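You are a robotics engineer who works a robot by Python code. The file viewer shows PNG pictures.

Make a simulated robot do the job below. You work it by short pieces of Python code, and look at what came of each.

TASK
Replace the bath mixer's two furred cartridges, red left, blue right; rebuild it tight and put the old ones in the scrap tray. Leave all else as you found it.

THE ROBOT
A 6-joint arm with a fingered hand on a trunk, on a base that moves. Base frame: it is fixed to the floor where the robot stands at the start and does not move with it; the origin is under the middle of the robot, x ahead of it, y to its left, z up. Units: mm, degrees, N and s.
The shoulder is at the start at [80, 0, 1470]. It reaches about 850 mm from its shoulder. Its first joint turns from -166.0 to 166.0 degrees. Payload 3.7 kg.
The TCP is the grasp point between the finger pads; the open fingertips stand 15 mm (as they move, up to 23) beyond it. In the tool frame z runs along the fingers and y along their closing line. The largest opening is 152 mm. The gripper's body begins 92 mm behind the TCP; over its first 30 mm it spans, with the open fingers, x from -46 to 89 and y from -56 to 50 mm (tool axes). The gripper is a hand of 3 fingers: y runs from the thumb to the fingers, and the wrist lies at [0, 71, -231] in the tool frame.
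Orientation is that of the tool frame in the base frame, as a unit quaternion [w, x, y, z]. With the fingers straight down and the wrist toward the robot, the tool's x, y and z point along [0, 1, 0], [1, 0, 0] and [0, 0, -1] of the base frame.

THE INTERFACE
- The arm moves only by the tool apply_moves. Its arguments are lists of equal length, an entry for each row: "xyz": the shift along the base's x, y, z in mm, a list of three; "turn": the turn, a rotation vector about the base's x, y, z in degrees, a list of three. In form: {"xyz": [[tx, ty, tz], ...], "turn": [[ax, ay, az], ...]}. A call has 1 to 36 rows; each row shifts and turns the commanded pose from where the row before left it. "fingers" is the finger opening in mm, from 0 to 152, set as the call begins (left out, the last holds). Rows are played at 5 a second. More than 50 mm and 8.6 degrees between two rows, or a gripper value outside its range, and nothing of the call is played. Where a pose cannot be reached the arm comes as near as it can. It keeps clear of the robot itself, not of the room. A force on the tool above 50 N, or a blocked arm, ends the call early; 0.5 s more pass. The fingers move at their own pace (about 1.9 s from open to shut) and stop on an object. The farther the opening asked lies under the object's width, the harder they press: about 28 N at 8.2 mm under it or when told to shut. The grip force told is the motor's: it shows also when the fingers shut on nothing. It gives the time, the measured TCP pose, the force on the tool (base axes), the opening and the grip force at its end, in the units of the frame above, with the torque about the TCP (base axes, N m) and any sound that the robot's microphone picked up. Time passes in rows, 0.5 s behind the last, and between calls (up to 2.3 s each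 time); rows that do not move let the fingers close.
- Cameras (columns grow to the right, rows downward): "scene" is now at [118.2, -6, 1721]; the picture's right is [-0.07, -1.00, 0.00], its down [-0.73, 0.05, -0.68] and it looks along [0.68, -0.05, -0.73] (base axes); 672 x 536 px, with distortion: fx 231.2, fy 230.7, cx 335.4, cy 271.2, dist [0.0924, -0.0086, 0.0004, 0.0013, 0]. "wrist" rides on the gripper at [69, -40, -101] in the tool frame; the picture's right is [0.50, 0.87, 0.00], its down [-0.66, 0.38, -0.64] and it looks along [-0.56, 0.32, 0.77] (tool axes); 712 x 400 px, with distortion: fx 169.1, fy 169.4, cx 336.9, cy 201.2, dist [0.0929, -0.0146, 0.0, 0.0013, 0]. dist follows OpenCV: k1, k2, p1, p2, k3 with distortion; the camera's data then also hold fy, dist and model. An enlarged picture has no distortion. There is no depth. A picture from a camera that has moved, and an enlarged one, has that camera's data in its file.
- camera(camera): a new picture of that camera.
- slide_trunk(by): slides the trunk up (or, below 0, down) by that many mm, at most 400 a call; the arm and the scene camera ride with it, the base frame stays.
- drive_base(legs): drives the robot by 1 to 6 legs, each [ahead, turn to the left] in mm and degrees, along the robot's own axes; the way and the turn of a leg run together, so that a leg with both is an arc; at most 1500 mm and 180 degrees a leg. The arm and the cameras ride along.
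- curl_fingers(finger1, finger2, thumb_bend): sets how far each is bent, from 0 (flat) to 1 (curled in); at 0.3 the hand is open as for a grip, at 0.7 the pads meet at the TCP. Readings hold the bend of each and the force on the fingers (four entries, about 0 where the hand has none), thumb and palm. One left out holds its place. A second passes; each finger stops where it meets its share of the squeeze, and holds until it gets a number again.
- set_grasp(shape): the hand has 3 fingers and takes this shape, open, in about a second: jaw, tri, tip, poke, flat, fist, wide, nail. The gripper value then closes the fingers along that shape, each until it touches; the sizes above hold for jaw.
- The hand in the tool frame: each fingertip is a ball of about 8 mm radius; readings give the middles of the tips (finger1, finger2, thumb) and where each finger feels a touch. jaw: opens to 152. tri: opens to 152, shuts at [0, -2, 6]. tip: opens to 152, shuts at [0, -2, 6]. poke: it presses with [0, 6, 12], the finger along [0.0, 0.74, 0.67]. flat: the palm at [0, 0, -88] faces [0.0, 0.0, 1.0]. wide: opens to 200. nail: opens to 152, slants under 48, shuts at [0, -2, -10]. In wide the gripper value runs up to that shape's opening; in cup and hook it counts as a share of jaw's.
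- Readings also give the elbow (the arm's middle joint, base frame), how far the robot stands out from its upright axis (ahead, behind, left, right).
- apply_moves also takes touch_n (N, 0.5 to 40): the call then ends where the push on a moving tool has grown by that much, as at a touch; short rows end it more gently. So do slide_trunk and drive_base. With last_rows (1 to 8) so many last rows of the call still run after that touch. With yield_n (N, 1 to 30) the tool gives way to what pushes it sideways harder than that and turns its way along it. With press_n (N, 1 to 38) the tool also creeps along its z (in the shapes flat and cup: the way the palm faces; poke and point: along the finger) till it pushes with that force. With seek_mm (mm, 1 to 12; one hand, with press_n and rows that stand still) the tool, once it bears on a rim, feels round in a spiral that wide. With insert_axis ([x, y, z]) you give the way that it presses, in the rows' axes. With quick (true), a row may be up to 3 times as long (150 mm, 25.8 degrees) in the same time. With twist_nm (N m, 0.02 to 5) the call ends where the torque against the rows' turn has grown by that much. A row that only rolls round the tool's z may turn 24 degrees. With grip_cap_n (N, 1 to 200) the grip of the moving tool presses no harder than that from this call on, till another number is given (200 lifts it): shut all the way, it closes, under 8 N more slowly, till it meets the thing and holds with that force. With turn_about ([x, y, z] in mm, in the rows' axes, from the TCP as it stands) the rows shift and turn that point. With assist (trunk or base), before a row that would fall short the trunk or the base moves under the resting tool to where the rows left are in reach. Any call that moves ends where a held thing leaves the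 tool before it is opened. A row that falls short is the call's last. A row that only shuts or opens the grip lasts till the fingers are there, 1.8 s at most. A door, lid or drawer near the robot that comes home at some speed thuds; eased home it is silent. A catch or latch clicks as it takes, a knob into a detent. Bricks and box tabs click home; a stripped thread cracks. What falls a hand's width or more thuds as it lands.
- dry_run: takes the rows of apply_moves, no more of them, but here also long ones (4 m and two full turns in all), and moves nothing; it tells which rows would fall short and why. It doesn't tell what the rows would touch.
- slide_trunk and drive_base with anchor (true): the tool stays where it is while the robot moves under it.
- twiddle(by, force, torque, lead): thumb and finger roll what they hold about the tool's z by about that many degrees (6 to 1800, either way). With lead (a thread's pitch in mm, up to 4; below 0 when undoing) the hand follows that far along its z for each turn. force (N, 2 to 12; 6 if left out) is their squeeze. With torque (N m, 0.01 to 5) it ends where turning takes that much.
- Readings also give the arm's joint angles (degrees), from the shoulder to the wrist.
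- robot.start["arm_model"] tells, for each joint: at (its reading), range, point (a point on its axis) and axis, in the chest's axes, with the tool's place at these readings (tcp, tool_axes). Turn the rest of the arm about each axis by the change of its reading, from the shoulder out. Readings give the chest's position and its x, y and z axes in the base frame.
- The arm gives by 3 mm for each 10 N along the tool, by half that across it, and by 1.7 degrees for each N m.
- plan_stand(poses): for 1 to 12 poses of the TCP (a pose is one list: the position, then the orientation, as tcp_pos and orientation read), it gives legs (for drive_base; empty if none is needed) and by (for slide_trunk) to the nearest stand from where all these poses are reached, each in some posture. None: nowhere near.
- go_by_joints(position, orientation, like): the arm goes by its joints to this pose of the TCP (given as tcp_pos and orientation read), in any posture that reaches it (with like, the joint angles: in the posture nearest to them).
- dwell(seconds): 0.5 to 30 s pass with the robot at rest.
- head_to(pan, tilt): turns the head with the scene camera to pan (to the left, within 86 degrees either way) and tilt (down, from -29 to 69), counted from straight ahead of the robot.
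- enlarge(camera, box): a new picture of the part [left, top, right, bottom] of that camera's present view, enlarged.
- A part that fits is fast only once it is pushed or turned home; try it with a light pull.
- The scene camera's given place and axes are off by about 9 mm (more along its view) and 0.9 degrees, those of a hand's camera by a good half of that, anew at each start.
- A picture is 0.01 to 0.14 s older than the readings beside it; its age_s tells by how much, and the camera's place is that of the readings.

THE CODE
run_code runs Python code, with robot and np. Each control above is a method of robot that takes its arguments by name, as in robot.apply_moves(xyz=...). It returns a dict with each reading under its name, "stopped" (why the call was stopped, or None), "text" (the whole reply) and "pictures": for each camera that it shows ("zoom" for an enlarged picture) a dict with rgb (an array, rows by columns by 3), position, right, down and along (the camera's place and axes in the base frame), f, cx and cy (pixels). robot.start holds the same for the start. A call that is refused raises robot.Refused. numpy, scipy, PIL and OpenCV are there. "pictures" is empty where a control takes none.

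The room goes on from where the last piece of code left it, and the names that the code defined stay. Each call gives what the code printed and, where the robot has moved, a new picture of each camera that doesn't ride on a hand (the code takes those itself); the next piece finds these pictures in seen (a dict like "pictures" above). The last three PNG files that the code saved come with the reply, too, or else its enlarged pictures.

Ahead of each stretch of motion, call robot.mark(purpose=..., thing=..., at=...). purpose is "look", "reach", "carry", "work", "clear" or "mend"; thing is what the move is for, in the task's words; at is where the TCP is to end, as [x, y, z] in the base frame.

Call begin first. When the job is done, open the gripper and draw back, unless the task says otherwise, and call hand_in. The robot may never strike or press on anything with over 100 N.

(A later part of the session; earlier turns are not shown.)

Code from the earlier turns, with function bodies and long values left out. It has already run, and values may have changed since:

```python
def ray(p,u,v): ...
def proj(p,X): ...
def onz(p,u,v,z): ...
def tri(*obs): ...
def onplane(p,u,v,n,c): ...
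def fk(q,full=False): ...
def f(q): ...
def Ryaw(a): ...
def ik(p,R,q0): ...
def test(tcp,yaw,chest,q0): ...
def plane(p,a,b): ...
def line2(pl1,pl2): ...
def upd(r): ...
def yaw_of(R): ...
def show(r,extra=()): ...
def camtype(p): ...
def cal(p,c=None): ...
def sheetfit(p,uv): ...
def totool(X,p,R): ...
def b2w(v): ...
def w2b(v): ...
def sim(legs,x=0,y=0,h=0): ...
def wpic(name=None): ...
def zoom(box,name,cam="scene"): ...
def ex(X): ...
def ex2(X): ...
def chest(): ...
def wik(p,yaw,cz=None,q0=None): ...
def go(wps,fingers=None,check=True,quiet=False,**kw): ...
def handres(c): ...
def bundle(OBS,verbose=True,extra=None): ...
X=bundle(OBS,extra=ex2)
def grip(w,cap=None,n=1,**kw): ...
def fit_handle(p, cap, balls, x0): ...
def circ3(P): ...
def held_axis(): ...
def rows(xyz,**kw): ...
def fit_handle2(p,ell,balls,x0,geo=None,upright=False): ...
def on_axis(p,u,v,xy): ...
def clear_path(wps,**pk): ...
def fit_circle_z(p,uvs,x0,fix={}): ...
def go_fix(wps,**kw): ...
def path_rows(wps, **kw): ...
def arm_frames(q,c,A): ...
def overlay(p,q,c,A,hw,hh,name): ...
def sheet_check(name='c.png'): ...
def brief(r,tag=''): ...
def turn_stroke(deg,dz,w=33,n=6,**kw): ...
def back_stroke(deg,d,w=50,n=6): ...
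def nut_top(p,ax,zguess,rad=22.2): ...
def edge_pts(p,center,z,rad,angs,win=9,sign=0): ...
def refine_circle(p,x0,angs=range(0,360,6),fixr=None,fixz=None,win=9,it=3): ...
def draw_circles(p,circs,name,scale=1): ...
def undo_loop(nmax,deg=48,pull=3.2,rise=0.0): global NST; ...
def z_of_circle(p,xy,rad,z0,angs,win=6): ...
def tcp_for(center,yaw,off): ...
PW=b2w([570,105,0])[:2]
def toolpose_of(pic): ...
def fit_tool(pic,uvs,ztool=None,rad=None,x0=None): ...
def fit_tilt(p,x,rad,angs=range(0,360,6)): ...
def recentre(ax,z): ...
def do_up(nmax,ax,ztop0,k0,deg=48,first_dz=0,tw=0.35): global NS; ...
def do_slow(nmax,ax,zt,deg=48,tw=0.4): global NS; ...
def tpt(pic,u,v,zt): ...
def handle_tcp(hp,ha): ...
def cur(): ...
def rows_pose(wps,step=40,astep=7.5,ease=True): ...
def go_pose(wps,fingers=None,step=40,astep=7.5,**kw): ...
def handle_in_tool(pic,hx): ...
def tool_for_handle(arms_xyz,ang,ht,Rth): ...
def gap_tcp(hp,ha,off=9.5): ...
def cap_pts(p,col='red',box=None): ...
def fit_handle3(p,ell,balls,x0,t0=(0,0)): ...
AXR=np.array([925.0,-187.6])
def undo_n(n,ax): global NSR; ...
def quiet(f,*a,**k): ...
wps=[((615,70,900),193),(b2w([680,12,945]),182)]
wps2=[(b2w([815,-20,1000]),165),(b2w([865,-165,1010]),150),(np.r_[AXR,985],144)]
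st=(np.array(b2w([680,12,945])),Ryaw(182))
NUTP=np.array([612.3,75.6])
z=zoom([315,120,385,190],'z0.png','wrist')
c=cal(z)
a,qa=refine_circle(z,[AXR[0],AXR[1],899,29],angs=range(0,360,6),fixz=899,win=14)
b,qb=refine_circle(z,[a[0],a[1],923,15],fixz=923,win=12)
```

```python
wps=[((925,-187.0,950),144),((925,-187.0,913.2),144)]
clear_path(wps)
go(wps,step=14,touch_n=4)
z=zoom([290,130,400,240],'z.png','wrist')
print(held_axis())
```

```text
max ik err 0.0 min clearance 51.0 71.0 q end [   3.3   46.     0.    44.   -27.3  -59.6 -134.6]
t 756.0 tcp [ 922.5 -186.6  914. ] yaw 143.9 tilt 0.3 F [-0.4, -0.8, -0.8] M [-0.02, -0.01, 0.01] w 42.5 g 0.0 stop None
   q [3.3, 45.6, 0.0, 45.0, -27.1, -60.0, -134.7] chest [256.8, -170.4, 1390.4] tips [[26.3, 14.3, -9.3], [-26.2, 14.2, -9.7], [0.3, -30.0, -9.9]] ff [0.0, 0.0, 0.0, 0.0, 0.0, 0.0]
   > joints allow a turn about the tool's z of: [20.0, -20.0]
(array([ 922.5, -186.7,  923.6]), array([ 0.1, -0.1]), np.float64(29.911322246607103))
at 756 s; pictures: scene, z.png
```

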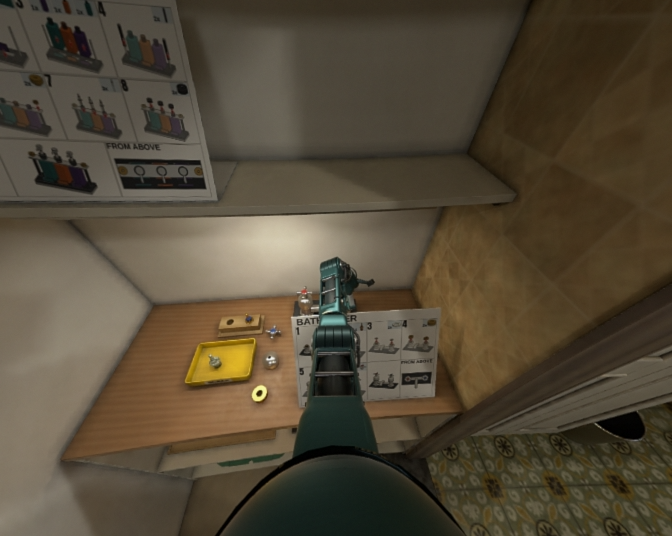

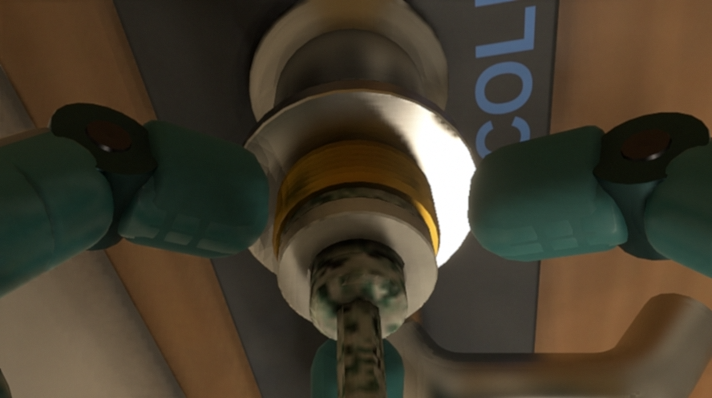

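```python
rows([[1.2,-0.2,-0.4],[1.2,-0.2,-0.4]])
grip(26,cap=5,n=3)
print(held_axis())
z=zoom([290,130,400,240],'z0.png','wrist')
robot.mark(purpose='carry',thing='right washer',at=[556.8,161.1,826.3])
rows([[0,0,3],[0,0,4]])
z=zoom([290,130,400,240],'z.png','wrist')
```

```text
t 756.7 tcp [ 927.1 -187.1  913.7] yaw 144.0 tilt 0.3 F [-0.4, 0.1, 0.0] M [0.0, -0.02, -0.03] w 42.5 g 0.0 stop None
   q [3.3, 46.6, 0.0, 43.1, -27.3, -59.0, -134.2] chest [256.8, -170.4, 1390.4] tips [[26.3, 14.3, -9.3], [-26.2, 14.2, -9.7], [0.3, -30.0, -9.9]] ff [0.0, 0.0, 0.0, 0.0, 0.1, 0.0]
   > joints allow a turn about the tool's z of: [20.0, -20.0]
t 758.2 tcp [ 925.2 -186.6  913.7] yaw 143.9 tilt 0.3 F [-0.8, -0.9, 1.6] M [0.03, -0.02, -0.02] w 29.6 g 3.6 stop stopped in row 3: the held thing left the tool; the commanded pose is now the measured one
   q [3.3, 46.2, 0.0, 43.6, -27.2, -59.2, -134.3] chest [256.7, -170.5, 1389.7] tips [[20.7, 10.5, -10.1], [-18.0, 11.2, -10.3], [0.0, -22.9, -11.2]] ff [2.4, 1.9, 0.0, 0.0, 0.6, 0.0]
   > mean force: [-0.16, -0.15, -0.29]
   > touch: [[16.1, 6.1, -4.3], [-11.6, 9.2, -6.1], [-0.3, -15.9, -10.7]]
   > joints allow a turn about the tool's z of: [20.0, -20.0]
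   > stopped in row 3: the held thing left the tool; the commanded pose is now the measured one
(array([ 924.9, -187.8,  924.2]), array([ 1.1, -0.5]), np.float64(22.43425085086437))
t 759.1 tcp [ 926.2 -186.   921. ] yaw 144.0 tilt 0.3 F [0.1, 0.1, -0.1] M [0.0, 0.02, 0.05] w 27.8 g 4.3 stop None
   q [3.3, 45.9, 0.0, 45.8, -26.8, -60.9, -135.3] chest [256.9, -170.5, 1389.7] tips [[19.2, 10.7, -9.9], [-18.4, 9.5, -10.6], [0.0, -22.5, -9.8]] ff [2.6, 2.0, 0.0, 0.0, 2.0, 0.1]
   > touch: [[12.8, 7.0, -10.0], [-12.1, 7.1, -11.1], [0.0, -16.2, -10.0]]
   > joints allow a turn about the tool's z of: [20.0, -20.0]
at 759 s; pictures: scene, z0.png, z.png
```

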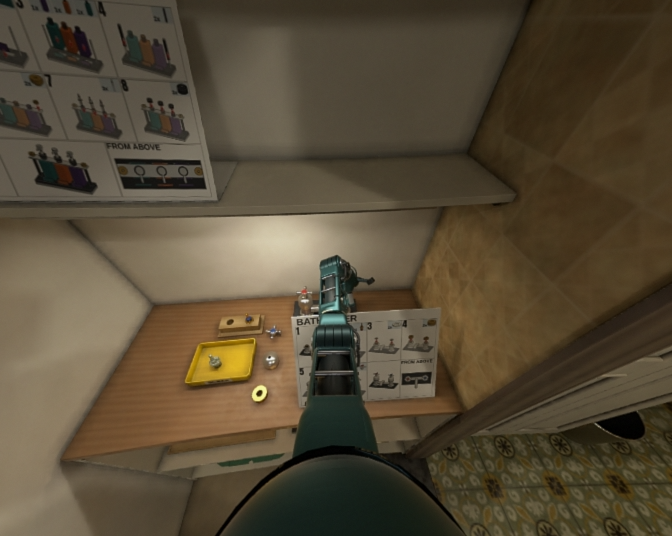

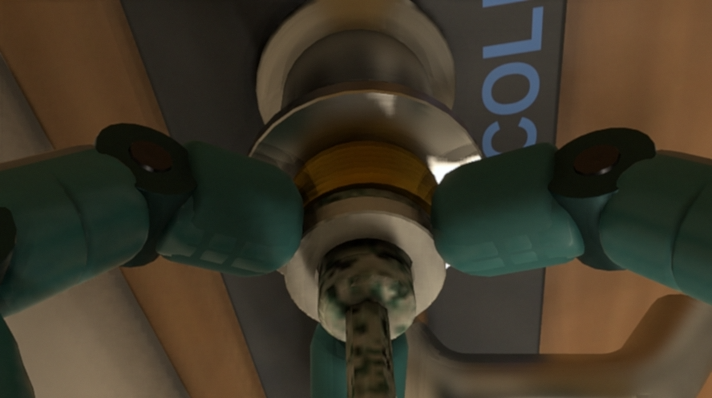

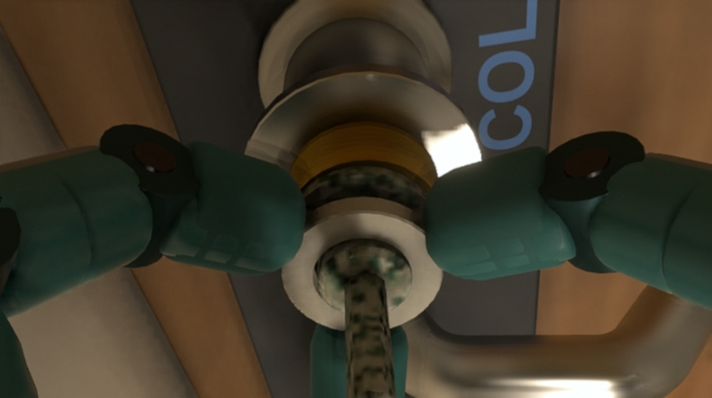

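```python
go([((925.5,-186.5,945),144),((925.5,-186.5,975),144)],step=12)
z=zoom([290,130,400,240],'z0.png','wrist')
wps=[(b2w([880,-215,1005]),147),(b2w([850,-120,1010]),155),(b2w([800,-10,1000]),168),(b2w([690,25,950]),185),(np.r_[PW,880],203),(np.r_[PW,845],205)]
print(w2b(np.r_[AXR,0]),w2b(np.r_[PW,0]),w2b(np.r_[NUTP,0]))
clear_path(wps)
```

```text
t 761.0 tcp [ 926.6 -185.4  974.6] yaw 143.8 tilt 0.3 F [0.0, 0.4, -0.1] M [0.0, -0.02, 0.01] w 27.7 g 3.6 stop None
   q [3.3, 46.2, 0.0, 57.2, -24.5, -71.7, -140.9] chest [257.1, -170.5, 1389.7] tips [[19.2, 10.7, -9.9], [-18.4, 9.5, -10.6], [0.0, -22.5, -9.8]] ff [2.9, 2.9, 0.0, 0.1, 2.6, 0.0]
   > touch: [[13.0, 7.1, -9.7], [-11.9, 7.3, -11.1], [0.7, -15.9, -9.3]]
   > joints allow a turn about the tool's z of: [40.0, -20.0]
[ 901.8 -278.5    0. ] [570. 105.   0.] [616.8  14.4   0. ]
max ik err 0.0 min clearance 79.0 83.0 q end [ -56.9    5.9    0.    96.4  -24.3  -70.3 -141.3]
at 761 s; pictures: scene, z0.png
```

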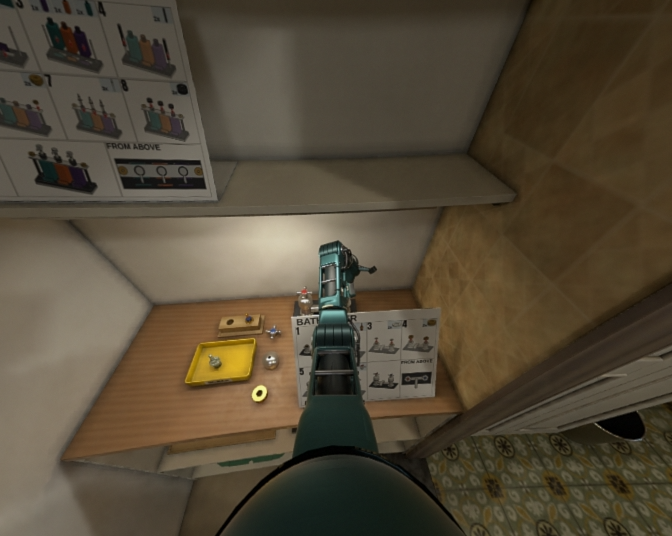

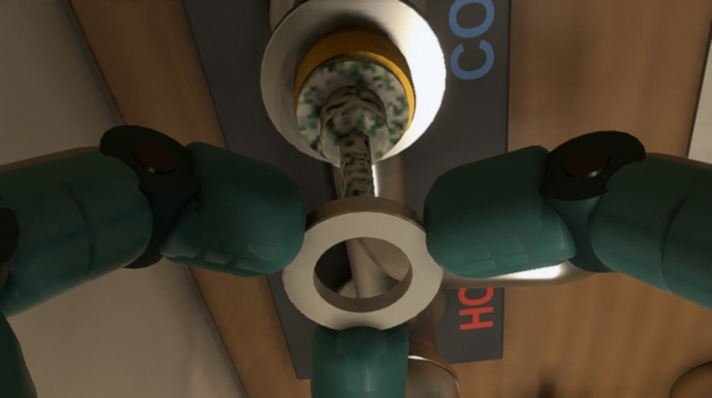

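```python
wps=[(b2w([893,-250,1000]),146),(b2w([865,-165,1010]),152),(b2w([815,-20,1000]),167),(b2w([700,25,950]),185),(np.r_[PW,880],203),(np.r_[PW,840],205)]
clear_path(wps)
go(wps)
z=zoom([290,130,400,240],'z0.png','wrist')
r=rows([[0,0,-3]]*7,touch_n=2)
z=zoom([290,130,400,240],'z.png','wrist')
```

```text
max ik err 0.0 min clearance 79.0 83.0 q end [ -56.9    5.9    0.    95.4  -24.5  -69.4 -140.8]
t 765.1 tcp [556.  159.6 840.1] yaw -154.8 tilt 0.2 F [0.6, 0.5, -0.4] M [0.04, -0.03, 0.01] w 27.7 g 3.2 stop None
   q [-56.9, 5.6, 0.0, 95.5, -24.3, -69.2, -141.0] chest [256.9, -170.2, 1389.7] tips [[19.2, 10.7, -9.9], [-18.4, 9.5, -10.6], [0.1, -21.9, -9.8]] ff [2.4, 2.3, 0.0, 0.1, 2.7, 0.1]
   > touch: [[13.4, 7.4, -8.9], [-11.8, 6.9, -11.1], [1.1, -15.7, -9.6]]
   > joints allow a turn about the tool's z of: [80.0, -20.0]
t 766.7 tcp [555.6 159.3 828.5] yaw -154.7 tilt 0.1 F [1.1, -0.6, 1.2] M [-0.01, -0.02, 0.02] w 27.7 g 3.5 stop stopped in row 5: the force on the tool changed by as much as was asked; the commanded pose now lies on the row's line, as far along as the tool got
   q [-56.9, 5.4, 0.0, 93.4, -24.7, -67.0, -139.9] chest [257.0, -170.5, 1389.7] tips [[19.2, 10.7, -9.9], [-18.4, 9.5, -10.6], [0.1, -21.9, -9.8]] ff [2.9, 2.5, 0.0, 0.0, 2.7, 0.1]
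   > touch: [[14.3, 7.9, -7.7], [-11.7, 7.6, -10.9], [0.4, -16.2, -10.1]]
   > joints allow a turn about the tool's z of: [90.0, -20.0]
   > stopped in row 5: the force on the tool changed by as much as was asked; the commanded pose now lies on the row's line, as far along as the tool got
at 767 s; pictures: scene, z0.png, z.png
```

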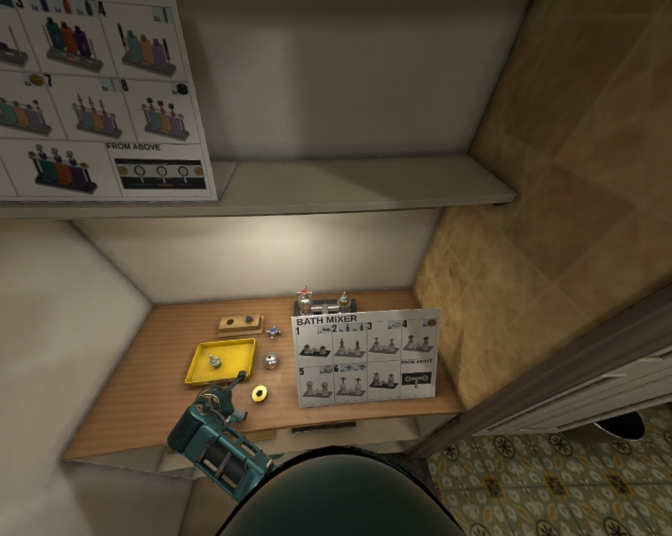

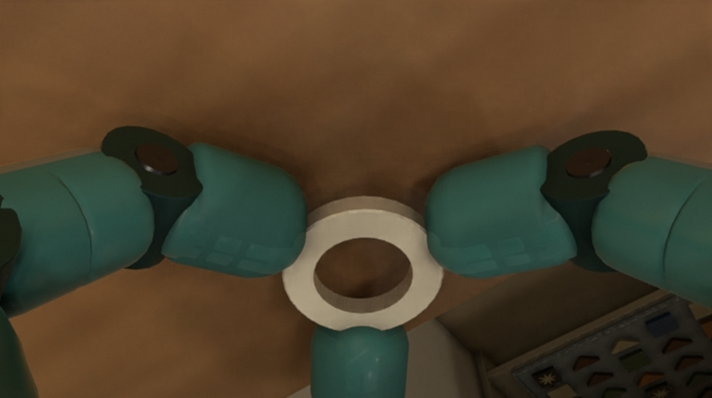

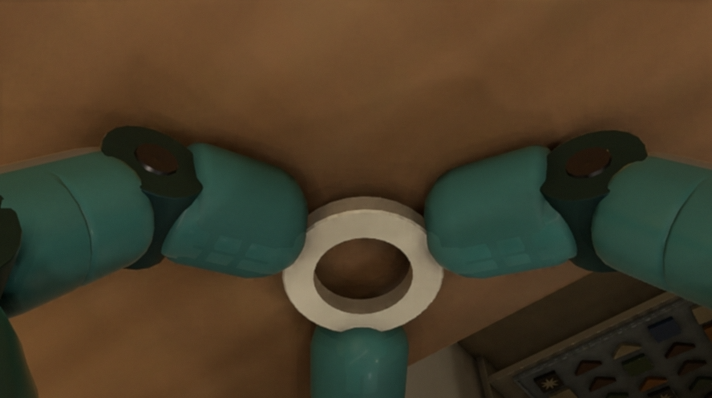

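```python
robot.mark(purpose='clear',thing='right washer',at=[556,160,860])
r=rows([[0,0,0]]*4+[[0,0,4],[0,0,10]],fingers=40)
z=zoom([290,130,400,240],'z.png','wrist')
w,qw=refine_circle(z,[556,160,833.5,15.6],fixz=833.5,win=25); print(w,qw)
draw_circles(z,[w],'z.png')
```

```text
t 769.1 tcp [556.  159.3 843.3] yaw -154.7 tilt 0.1 F [-0.7, -0.1, -0.5] M [-0.01, -0.02, 0.01] w 39.3 g 0.0 stop None
   q [-56.9, 5.5, 0.0, 96.4, -24.2, -69.8, -141.3] chest [256.9, -170.5, 1389.7] tips [[25.2, 13.9, -8.8], [-23.8, 13.7, -10.2], [-0.4, -27.9, -9.9]] ff [0.0, 0.0, 0.0, 0.1, 0.0, 0.0]
   > joints allow a turn about the tool's z of: [80.0, -20.0]
[557.  158.6 833.5  15.5] 0.97
at 769 s; pictures: scene, z.png
```

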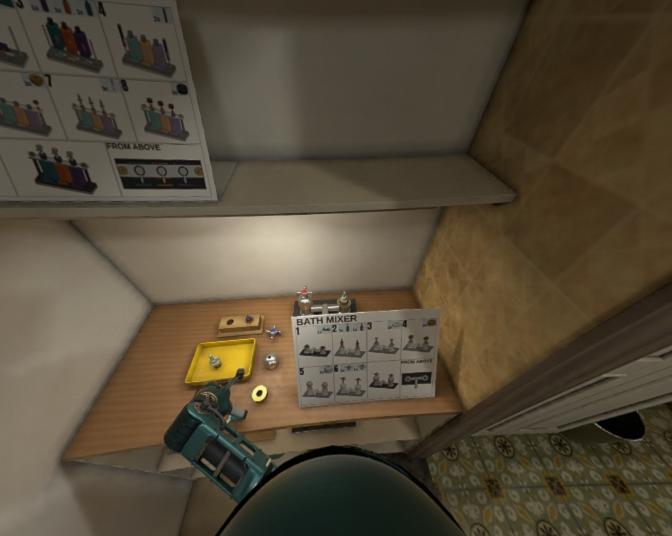

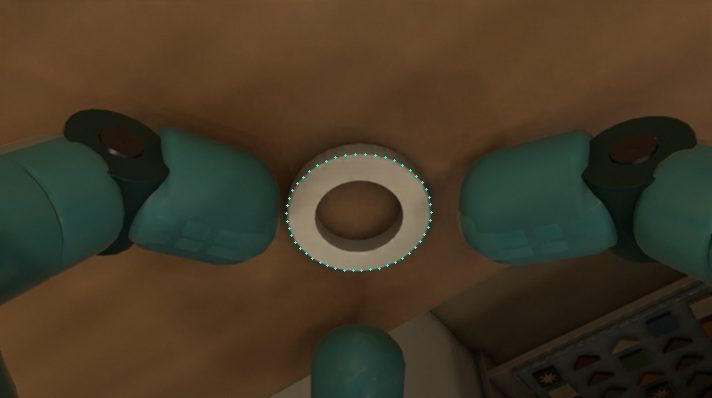

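```python
WP=np.array([557.0,158.6])
robot.mark(purpose='reach',thing='old right cartridge',at=[925,-187,917])
wps=[(np.r_[PW+[6,-3],885],203),(b2w([700,25,950]),185),(b2w([815,-20,1000]),167),(b2w([865,-165,1010]),152),(b2w([895,-262,995]),145),((925,-187,968),144)]
clear_path(wps)
go(wps,fingers=34)
z=zoom([290,130,400,240],'z0.png','wrist')
p=cur()[0]
go([((925.3,-187.0,945),144),((925.3,-187.0,917),144)],step=12,touch_n=4)
z=zoom([290,130,400,240],'z.png','wrist')
print(held_axis())
```

```text
max ik err 0.0 min clearance 76.0 81.0 q end [   3.3   45.6    0.    56.9  -24.7  -70.8 -140.6]
t 773.2 tcp [ 923.6 -187.1  968.1] yaw 143.6 tilt 0.1 F [-0.4, -0.2, 0.5] M [0.01, -0.01, 0.02] w 33.4 g 0.0 stop None
   q [3.2, 45.4, 0.0, 57.2, -24.9, -70.9, -140.1] chest [257.1, -170.3, 1389.7] tips [[21.8, 12.8, -10.0], [-21.5, 13.1, -9.7], [0.0, -25.1, -9.2]] ff [0.2, 0.0, 0.0, 0.0, 0.1, 0.1]
   > joints allow a turn about the tool's z of: [40.0, -20.0]
t 775.6 tcp [ 927. -188.  917.] yaw 144.2 tilt 0.1 F [0.0, -0.1, 0.2] M [-0.03, -0.01, 0.04] w 33.4 g 0.0 stop None
   q [3.4, 46.0, 0.0, 45.1, -26.9, -60.2, -135.2] chest [257.0, -170.5, 1389.7] tips [[21.8, 12.8, -10.0], [-21.5, 13.1, -9.7], [0.0, -25.1, -9.2]] ff [0.1, 0.0, 0.0, 0.1, 0.0, 0.0]
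   > joints allow a turn about the tool's z of: [20.0, -20.0]
(array([ 926.9, -188. ,  926.6]), array([0.1, 0.1]), np.float64(25.18472191374643))
at 776 s; pictures: scene, z0.png, z.png
```

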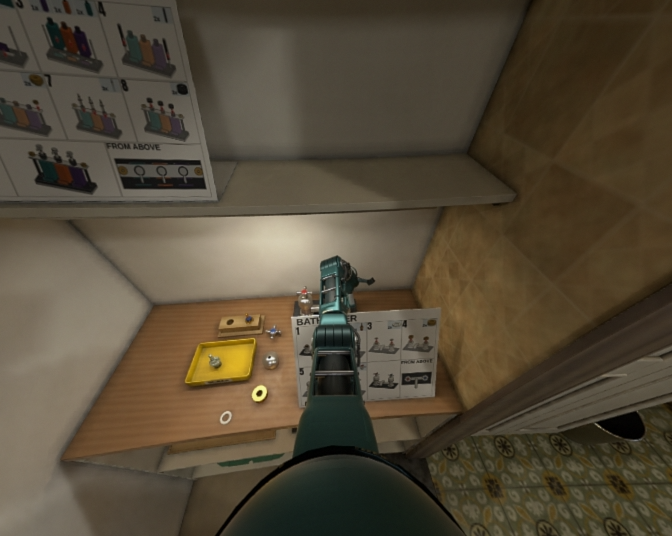

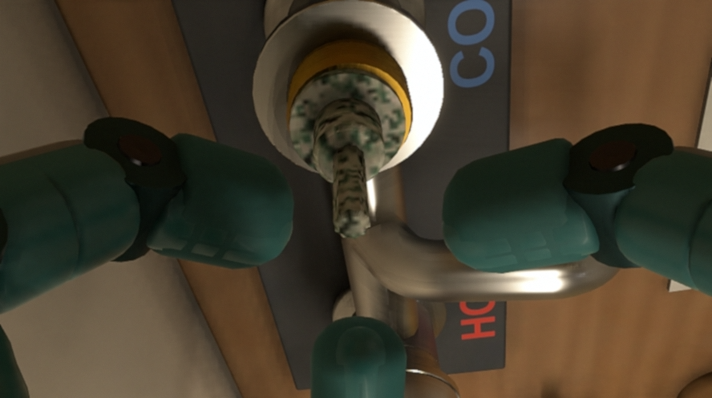

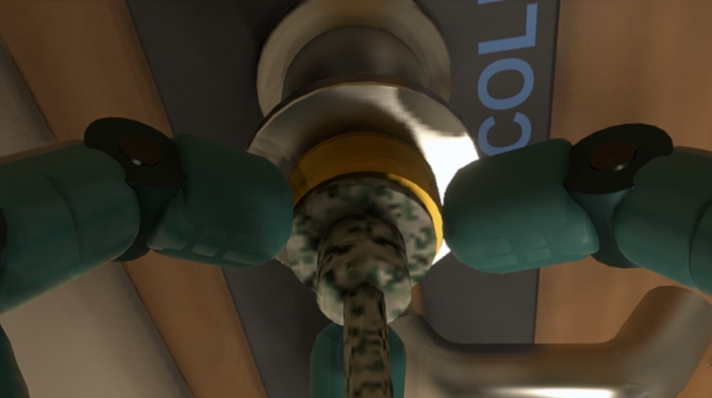

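```python
rows([[-1.0,0.6,0],[0,0,0],[0,0,0],[0,0,0]],fingers=10,grip_cap_n=20)
print(held_axis())
z=zoom([290,130,400,240],'z0.png','wrist')
robot.mark(purpose='carry',thing='old right cartridge',at=[float(v) for v in b2w([728,110,863])])
r=rows([[0,0,3],[0,0,4],[0,0,5]],touch_n=15)
z=zoom([290,130,400,240],'z.png','wrist')
```

```text
t 777.2 tcp [ 926.5 -186.7  918.6] yaw 144.2 tilt 0.1 F [-0.6, -2.3, 0.0] M [-0.03, -0.01, 0.01] w 25.0 g 20.6 stop None
   q [3.2, 45.9, 0.0, 45.4, -26.9, -60.5, -135.2] chest [256.4, -170.5, 1391.3] tips [[18.6, 10.9, -9.0], [-17.7, 10.3, -9.7], [0.7, -19.5, -9.3]] ff [15.9, 15.2, 0.0, 0.1, 15.8, 0.0]
   > mean force: [0.28, -1.12, 0.44]
   > touch: [[13.9, 9.1, -2.7], [-13.2, 6.6, -3.2], [-0.3, -15.1, -2.4]]
   > joints allow a turn about the tool's z of: [20.0, -20.0]
(array([ 925.3, -186.6,  927.9]), array([0.6, 1. ]), np.float64(20.5241109341645))
t 778.3 tcp [ 925.8 -188.1  928.5] yaw 144.2 tilt 0.2 F [-0.1, -1.4, -1.5] M [-0.02, 0.0, -0.02] w 25.0 g 19.9 stop None
   q [3.3, 45.6, 0.0, 48.4, -26.3, -62.8, -136.5] chest [256.6, -170.5, 1391.3] tips [[18.6, 10.9, -9.0], [-17.7, 10.3, -9.7], [0.7, -19.5, -9.3]] ff [15.9, 15.1, 0.0, 0.1, 15.5, 0.0]
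   > touch: [[14.3, 8.3, -3.1], [-12.5, 7.0, -3.4], [-0.7, -15.2, -2.4]]
   > joints allow a turn about the tool's z of: [30.0, -20.0]
at 778 s; pictures: scene, z0.png, z.png
```

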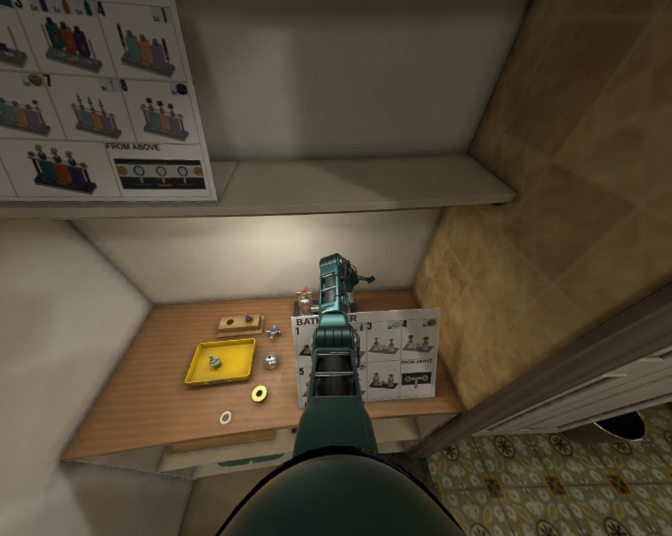

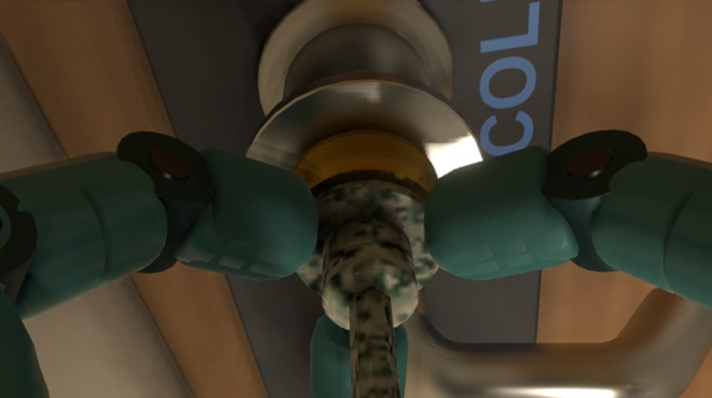

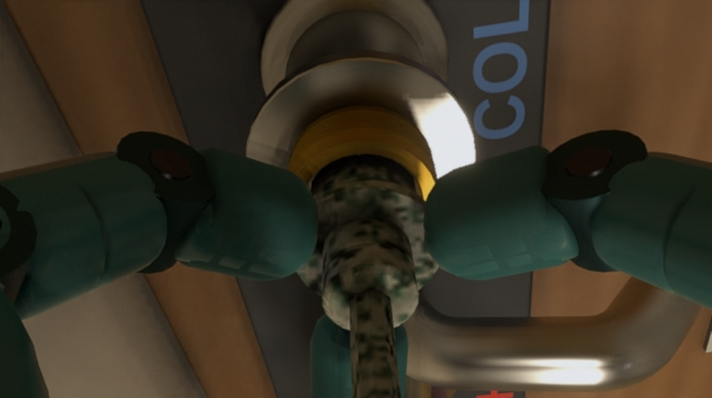

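```python
go([((925.5,-187.5,950),144),((925.5,-187.5,975),144)],step=12)
z=zoom([290,110,400,220],'z.png','wrist')
TP=np.array(b2w([728,110,863])); print(TP)
for cz in (1390,1360,1340,1300,1243):
    print(cz,[ (yaw,wik(TP,yaw,cz,q0=[-40,20,0,80,-24,-70,-140])[:2]) for yaw in (195,)],[ (yaw,wik(np.r_[X['bluetop'][:2],872],yaw,cz,q0=[-40,40,0,60,-24,-70,-140])[:2]) for yaw in (175,185)])
```

```text
t 780.4 tcp [ 926.7 -186.3  975. ] yaw 144.1 tilt 0.1 F [-0.2, 0.1, -0.9] M [0.02, -0.01, -0.02] w 24.9 g 19.9 stop None
   q [3.3, 46.2, 0.0, 57.3, -24.5, -71.8, -141.1] chest [256.7, -170.3, 1389.0] tips [[18.6, 10.9, -9.0], [-17.7, 10.3, -9.7], [0.7, -19.5, -9.3]] ff [15.4, 15.3, 0.1, 0.1, 15.0, 0.0]
   > touch: [[14.1, 9.3, -2.9], [-12.9, 7.1, -3.1], [-1.3, -15.8, -1.5]]
   > joints allow a turn about the tool's z of: [40.0, -20.0]
[713.5 181.8 863. ]
1390 [(195, (array([ -41.4,   26.9,    0. ,   69.1,  -22.4,  -62.3, -143.9]), np.float64(0.0)))] [(175, (array([ -31.8,   56.2,    0. ,   13.5,  -39.3,  -41.3, -114.3]), np.float64(18.6))), (185, (array([ -30.9,   56.1,    0. ,   13.5,  -33.4,  -36.1, -127.5]), np.float64(13.9)))]
1360 [(195, (array([ -41.4,   27. ,    0. ,   75.3,  -21.3,  -68.2, -146.6]), np.float64(0.0)))] [(175, (array([ -31.9,   59.2,    0. ,   13.5,  -36.8,  -45.3, -117.8]), np.float64(8.7))), (185, (array([ -31. ,   59.1,    0. ,   13.5,  -30.7,  -40.4, -130.9]), np.float64(3.9)))]
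1340 [(195, (array([ -41.4,   27.5,    0. ,   78.9,  -20.7,  -72. , -148.1]), np.float64(0.0)))] [(175, (array([ -32. ,   61.2,    0. ,   13.5,  -35.3,  -48. , -119.9]), np.float64(2.9))), (185, (array([ -31. ,   56.2,    0. ,   24.5,  -26.5,  -48.3, -136.7]), np.float64(0.0)))]
1300 [(195, (array([ -41.4,   29. ,    0. ,   85.1,  -20.1,  -79.3, -150.9]), np.float64(0.0)))] [(175, (array([ -32. ,   55.5,    0. ,   34.9,  -29.3,  -62. , -130.4]), np.float64(0.0))), (185, (array([ -31. ,   52.6,    0. ,   41.2,  -22.6,  -60.1, -143.4]), np.float64(0.0)))]
1243 [(195, (array([ -41.4,   32.7,    0. ,   91.8,  -19.7,  -88.9, -154.4]), np.float64(0.0)))] [(175, (array([ -32. ,   55.2,    0. ,   47.9,  -26.8,  -73.2, -136.9]), np.float64(0.0))), (185, (array([ -31. ,   53.2,    0. ,   52.3,  -20.6,  -71. , -148.1]), np.float64(0.0)))]
at 780 s; pictures: scene, z.png
```

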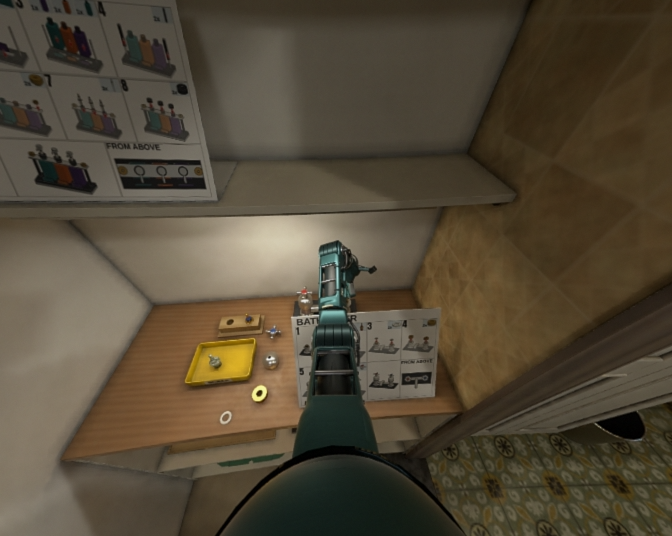

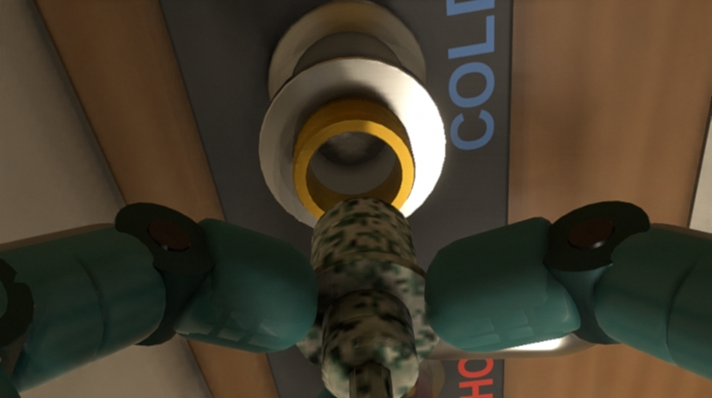

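```python
z=zoom([315,120,385,190],None,'wrist')
a,qa=refine_circle(z,[925,-186.5,899,27.7],fixz=899,win=14); print('body flange',a,qa)
b,qb=refine_circle(z,[a[0],a[1],917,13],fixz=917,win=10); print('bore',b,qb)
draw_circles(z,[a,b],'z.png',2)
for yaw in (185,195,200,205,215):
    d=Ryaw(yaw).T@(np.array([705,240,905])-TP); print(yaw,d.round(0),np.degrees(np.arctan2(d[1],d[0]))%360, wik(TP,yaw,1285,q0=[-40,20,0,80,-24,-70,-140]))
for yaw in (175,185,195): print(yaw,wik(np.r_[X['bluetop'][:2],872],yaw,1285,q0=[-40,40,0,60,-24,-70,-140]))
S=robot.camera(camera='scene')['pictures']['scene']; S['cam']='scene'
zs=zoom([175,300,305,430],'s.png')
for u,v in proj(cal(zs),[np.r_[TP[:2],832],[705,240,905],X['bluetop']]): print(round(u),round(v))
```

```text
body flange [ 925.9 -186.2  899.    27.7] 0.83
bore [ 925.7 -187.6  917.    13.2] 0.81
185 [-59.   3. -42.] 176.72011936875916 (array([ -42.6,   31.1,    0. ,   84.8,  -26. ,  -84.9, -142.1]), np.float64(0.0), 210, 227)
195 [-58.  -7. -42.] 186.72011936875919 (array([ -41.4,   29.8,    0. ,   87.1,  -19.9,  -81.9, -151.8]), np.float64(0.0), 201, 225)
200 [-58. -12. -42.] 191.72011936875919 (array([ -40.7,   29.4,    0. ,   88. ,  -16.5,  -80.7, -156.8]), np.float64(0.0), 196, 223)
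205 [-56. -17. -42.] 196.72011936875919 (array([ -40. ,   29. ,    0. ,   88.7,  -13. ,  -79.7, -161.9]), np.float64(0.0), 192, 221)
215 [-53. -26. -42.] 206.72011936875919 (array([ -38.5,   28.5,    0. ,   89.5,   -5.8,  -78.4, -172. ]), np.float64(0.7), 182, 216)
175 (array([ -32. ,   55. ,    0. ,   39.4,  -28.4,  -65.4, -132.5]), np.float64(0.0), 136, 136)
185 (array([ -31. ,   52.4,    0. ,   44.9,  -21.9,  -63.3, -144.9]), np.float64(0.0), 129, 130)
195 (array([ -29.9,   50.8,    0. ,   48.3,  -14.5,  -61.6, -157.3]), np.float64(0.0), 122, 124)
319 262
212 232
353 61
at 780 s; pictures: z.png, s.png
```

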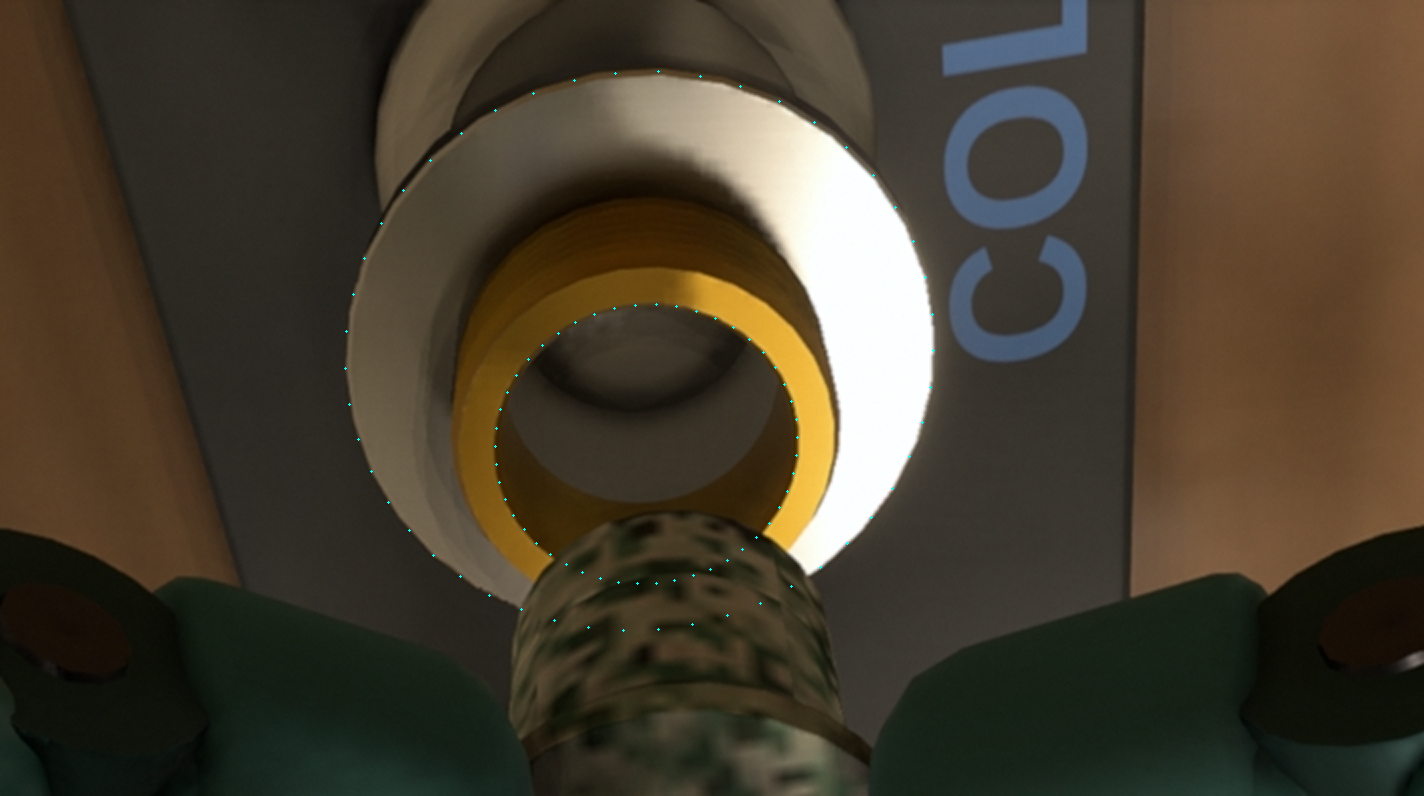

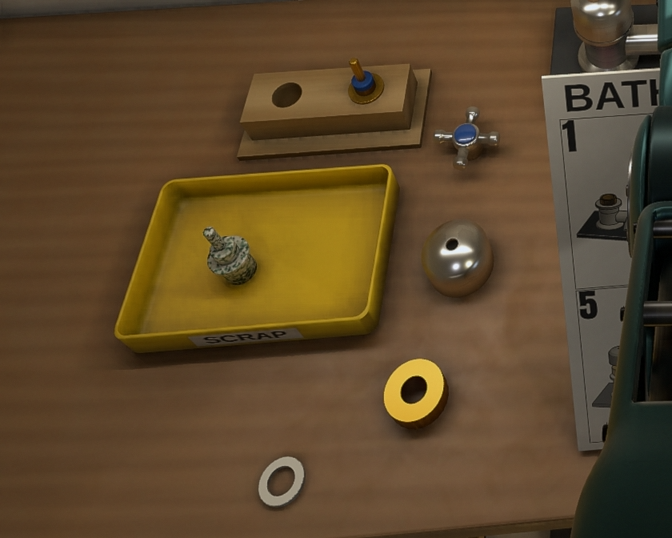

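```python
TP=np.array(b2w([728,107,863]))
wps=[(b2w([893,-255,1005]),146),(b2w([862,-165,1020]),153),(b2w([815,-20,1015]),170),(np.r_[TP[:2],985],200)]
clear_path(wps)
go(wps)
show(robot.slide_trunk(by=-105))
z=zoom([290,110,400,220],'z0.png','wrist')
r=rows([[0,0,-4]]*7,touch_n=3)
p=wpic('w.png')
```

```text
max ik err 0.0 min clearance 79.0 83.0 q end [ -40.4   30.2    0.    90.7  -16.2  -84.  -158.1]
t 783.6 tcp [712.  179.6 984.7] yaw -160.0 tilt 0.3 F [0.0, -0.8, -0.6] M [-0.02, -0.03, 0.01] w 24.9 g 20.5 stop None
   q [-40.8, 29.6, 0.0, 91.2, -16.6, -83.8, -157.8] chest [256.4, -170.1, 1389.0] tips [[18.6, 10.9, -9.0], [-17.7, 10.3, -9.7], [0.7, -19.5, -9.3]] ff [14.9, 15.6, 0.1, 0.0, 14.9, 0.0]
   > touch: [[14.8, 8.6, -2.5], [-12.4, 7.1, -2.8], [-1.9, -15.1, -1.5]]
   > joints allow a turn about the tool's z of: [80.0, -10.0]
t 785.5 tcp [711.8 178.6 881.1] yaw -160.0 tilt 0.3 F [-0.3, -0.4, -0.7] M [0.01, 0.01, 0.0] w 24.9 g 19.8 stop None
   q [-40.7, 29.7, 0.0, 91.1, -16.6, -83.8, -157.7] chest [255.5, -170.8, 1286.4] tips [[18.6, 10.9, -9.0], [-17.7, 10.3, -9.7], [0.7, -19.5, -9.3]] ff [14.9, 15.5, 0.0, 0.0, 14.9, 0.0]
   > touch: [[13.5, 8.6, -3.5], [-12.6, 6.9, -3.3], [-1.2, -15.0, -2.4]]
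t 787.1 tcp [710.4 179.5 864.2] yaw -160.0 tilt 0.2 F [0.3, 0.2, 0.4] M [-0.03, -0.03, 0.02] w 24.4 g 20.1 stop stopped in row 6: the force on the tool changed by as much as was asked; the commanded pose now lies on the row's line, as far along as the tool got
   q [-40.8, 28.5, 0.0, 89.4, -16.7, -81.0, -156.8] chest [255.6, -170.8, 1286.3] tips [[19.6, 11.4, -10.3], [-17.7, 10.3, -9.7], [0.7, -19.5, -9.3]] ff [16.3, 16.8, 0.0, 0.0, 14.2, 0.0]
   > touch: [[13.9, 9.3, -3.2], [-14.0, 7.0, -2.9], [-0.8, -15.6, -1.4]]
   > joints allow a turn about the tool's z of: [80.0, -10.0]
   > stopped in row 6: the force on the tool changed by as much as was asked; the commanded pose now lies on the row's line, as far along as the tool got
at 787 s; pictures: scene, z0.png, w.png
```

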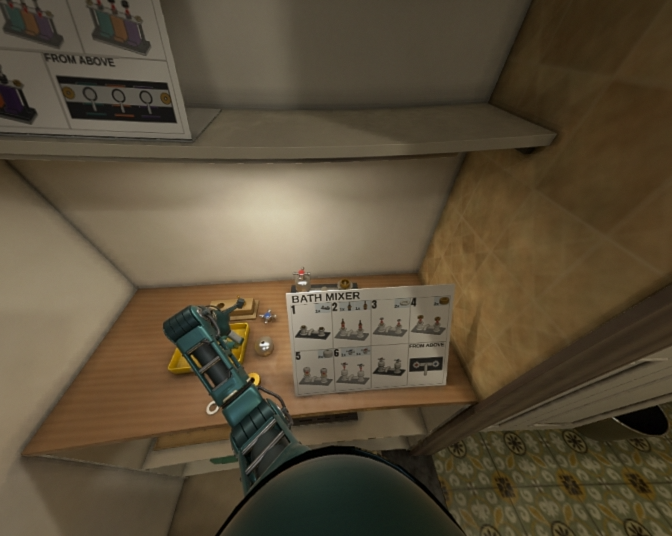

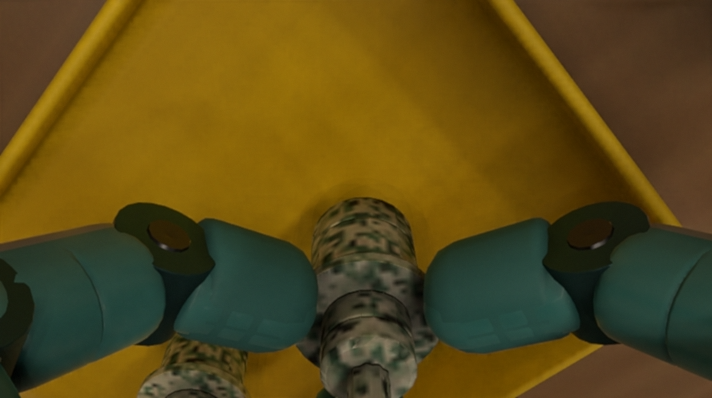

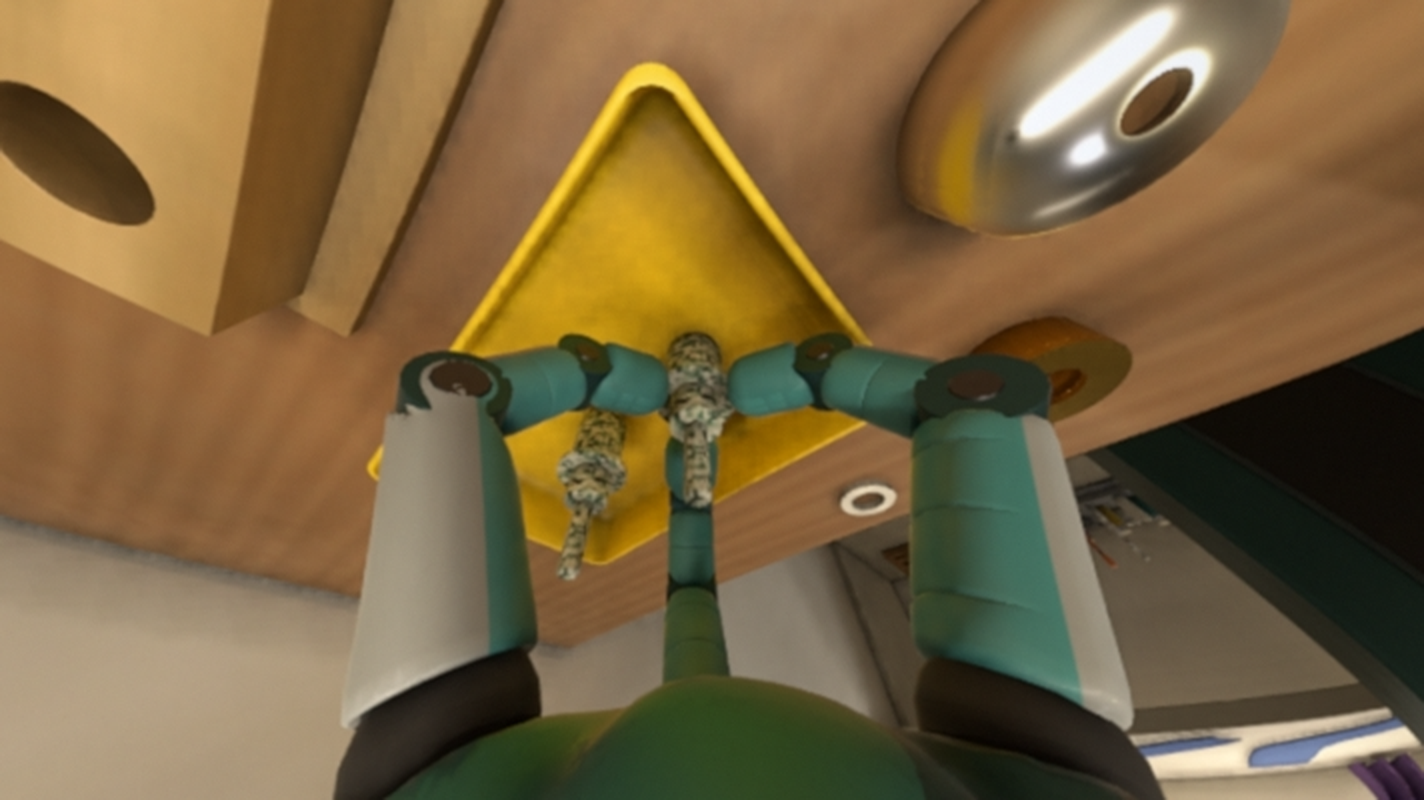

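```python
robot.mark(purpose='clear',thing='old right cartridge',at=[710.4,179.5,925])
rows([[0,0,0]]*4+[[0,0,5],[0,0,12],[0,0,18]],fingers=42)
robot.mark(purpose='reach',thing='new blue cartridge',at=[855.3,171,872])
p=cur()[0]
wps=[((p[0]+4,p[1],928),200),((790,175,945),192),((855.3,171.2,925),185)]
clear_path(wps)
go(wps,fingers=34,step=35)
z=zoom([300,125,390,215],'z.png','wrist')
p=wpic('w.png')
```

```text
t 789.8 tcp [710.9 179.9 899.2] yaw -160.0 tilt 0.3 F [0.5, 1.0, -0.3] M [0.0, 0.03, -0.02] w 39.6 g 0.0 stop None
   q [-40.7, 31.0, 0.0, 93.2, -16.5, -87.0, -158.7] chest [255.4, -170.9, 1286.4] tips [[25.4, 15.6, -10.4], [-25.0, 13.6, -10.1], [0.4, -28.5, -9.8]] ff [0.0, 0.0, 0.0, 0.1, 0.0, 0.1]
   > joints allow a turn about the tool's z of: [70.0, -10.0]
max ik err 0.0 min clearance 129.0 129.0 q end [ -31.    53.9    0.    52.9  -20.4  -72.2 -148.6]
t 791.5 tcp [855.  168.3 925.7] yaw -175.1 tilt 0.4 F [-0.2, -0.7, 0.4] M [-0.01, -0.02, 0.0] w 33.6 g 0.0 stop None
   q [-30.9, 53.8, 0.0, 53.4, -20.5, -72.9, -148.9] chest [255.6, -170.7, 1286.4] tips [[21.7, 12.5, -10.0], [-21.6, 13.5, -10.4], [-0.2, -25.2, -9.7]] ff [0.0, 0.0, 0.1, 0.0, 0.1, 0.0]
   > joints allow a turn about the tool's z of: [30.0, -20.0]
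at 792 s; pictures: scene, z.png, w.png
```

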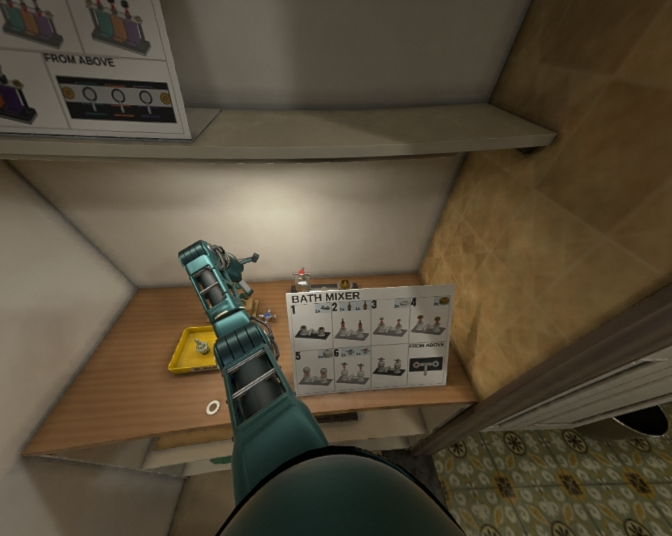

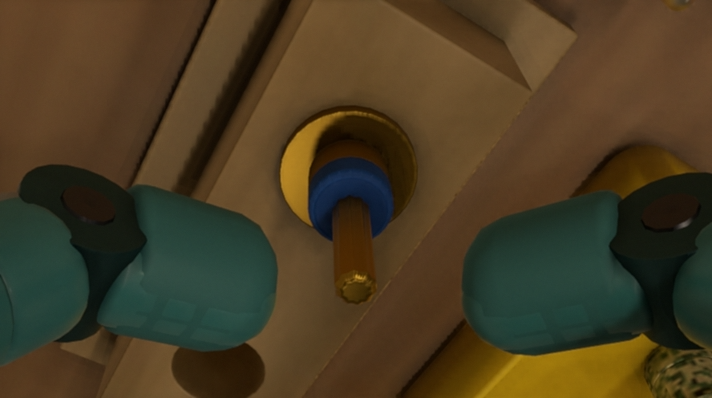

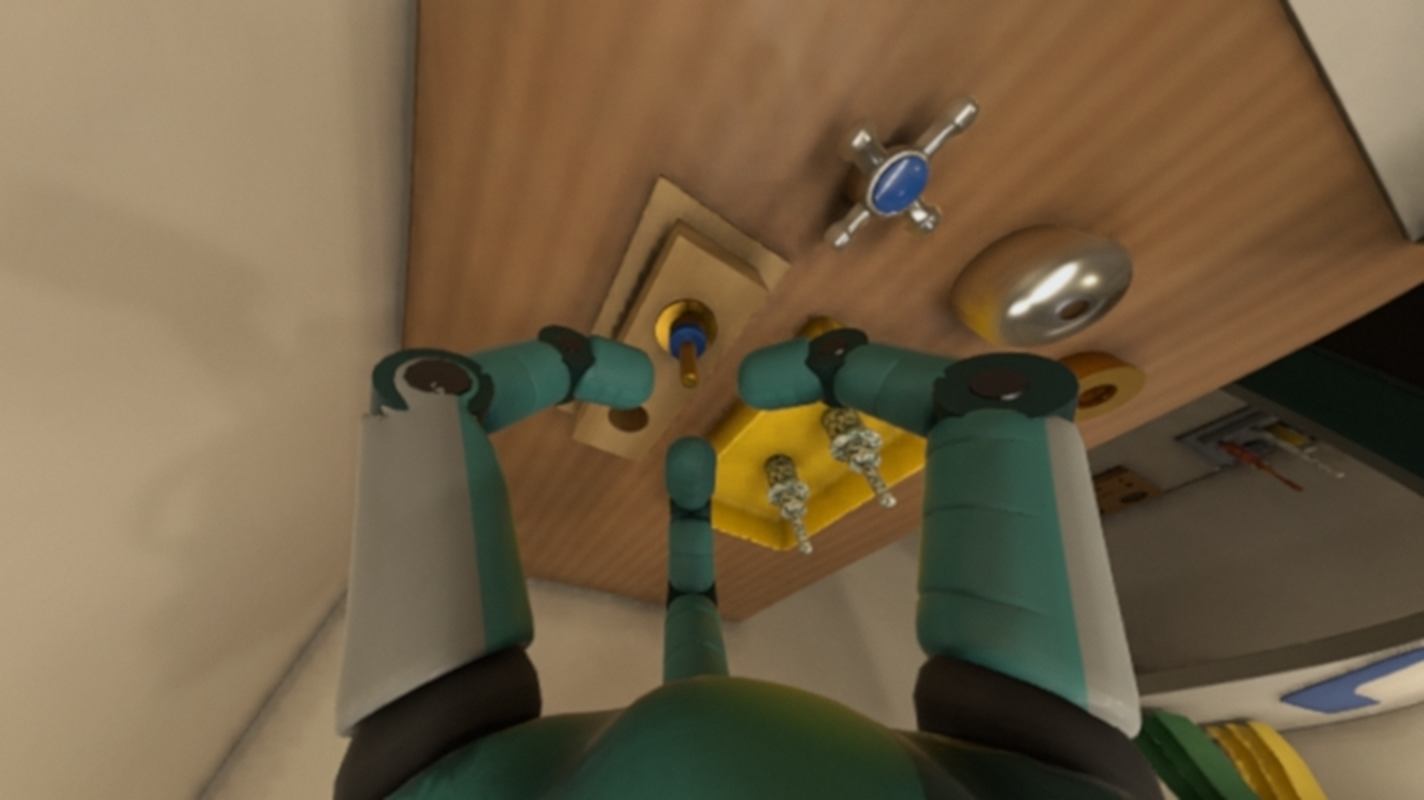

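```python
a,qa=refine_circle(z,[855.3,171.2,871,15],fixz=871,win=14); print('flange',a,qa)
a2,qa2=refine_circle(z,[855.3,171.2,871,15],fixr=15.0,win=14); print('flange',a2,qa2)
print(onz(cal(z),356,287,913.5))
draw_circles(z,[a],'z.png',2)
```

```text
flange [855.7 171.  871.   15.5] 0.75
flange [857.5 168.9 876.1  15. ] 0.76
[855.9 170.9 913.5]
at 792 s; pictures: z.png
```

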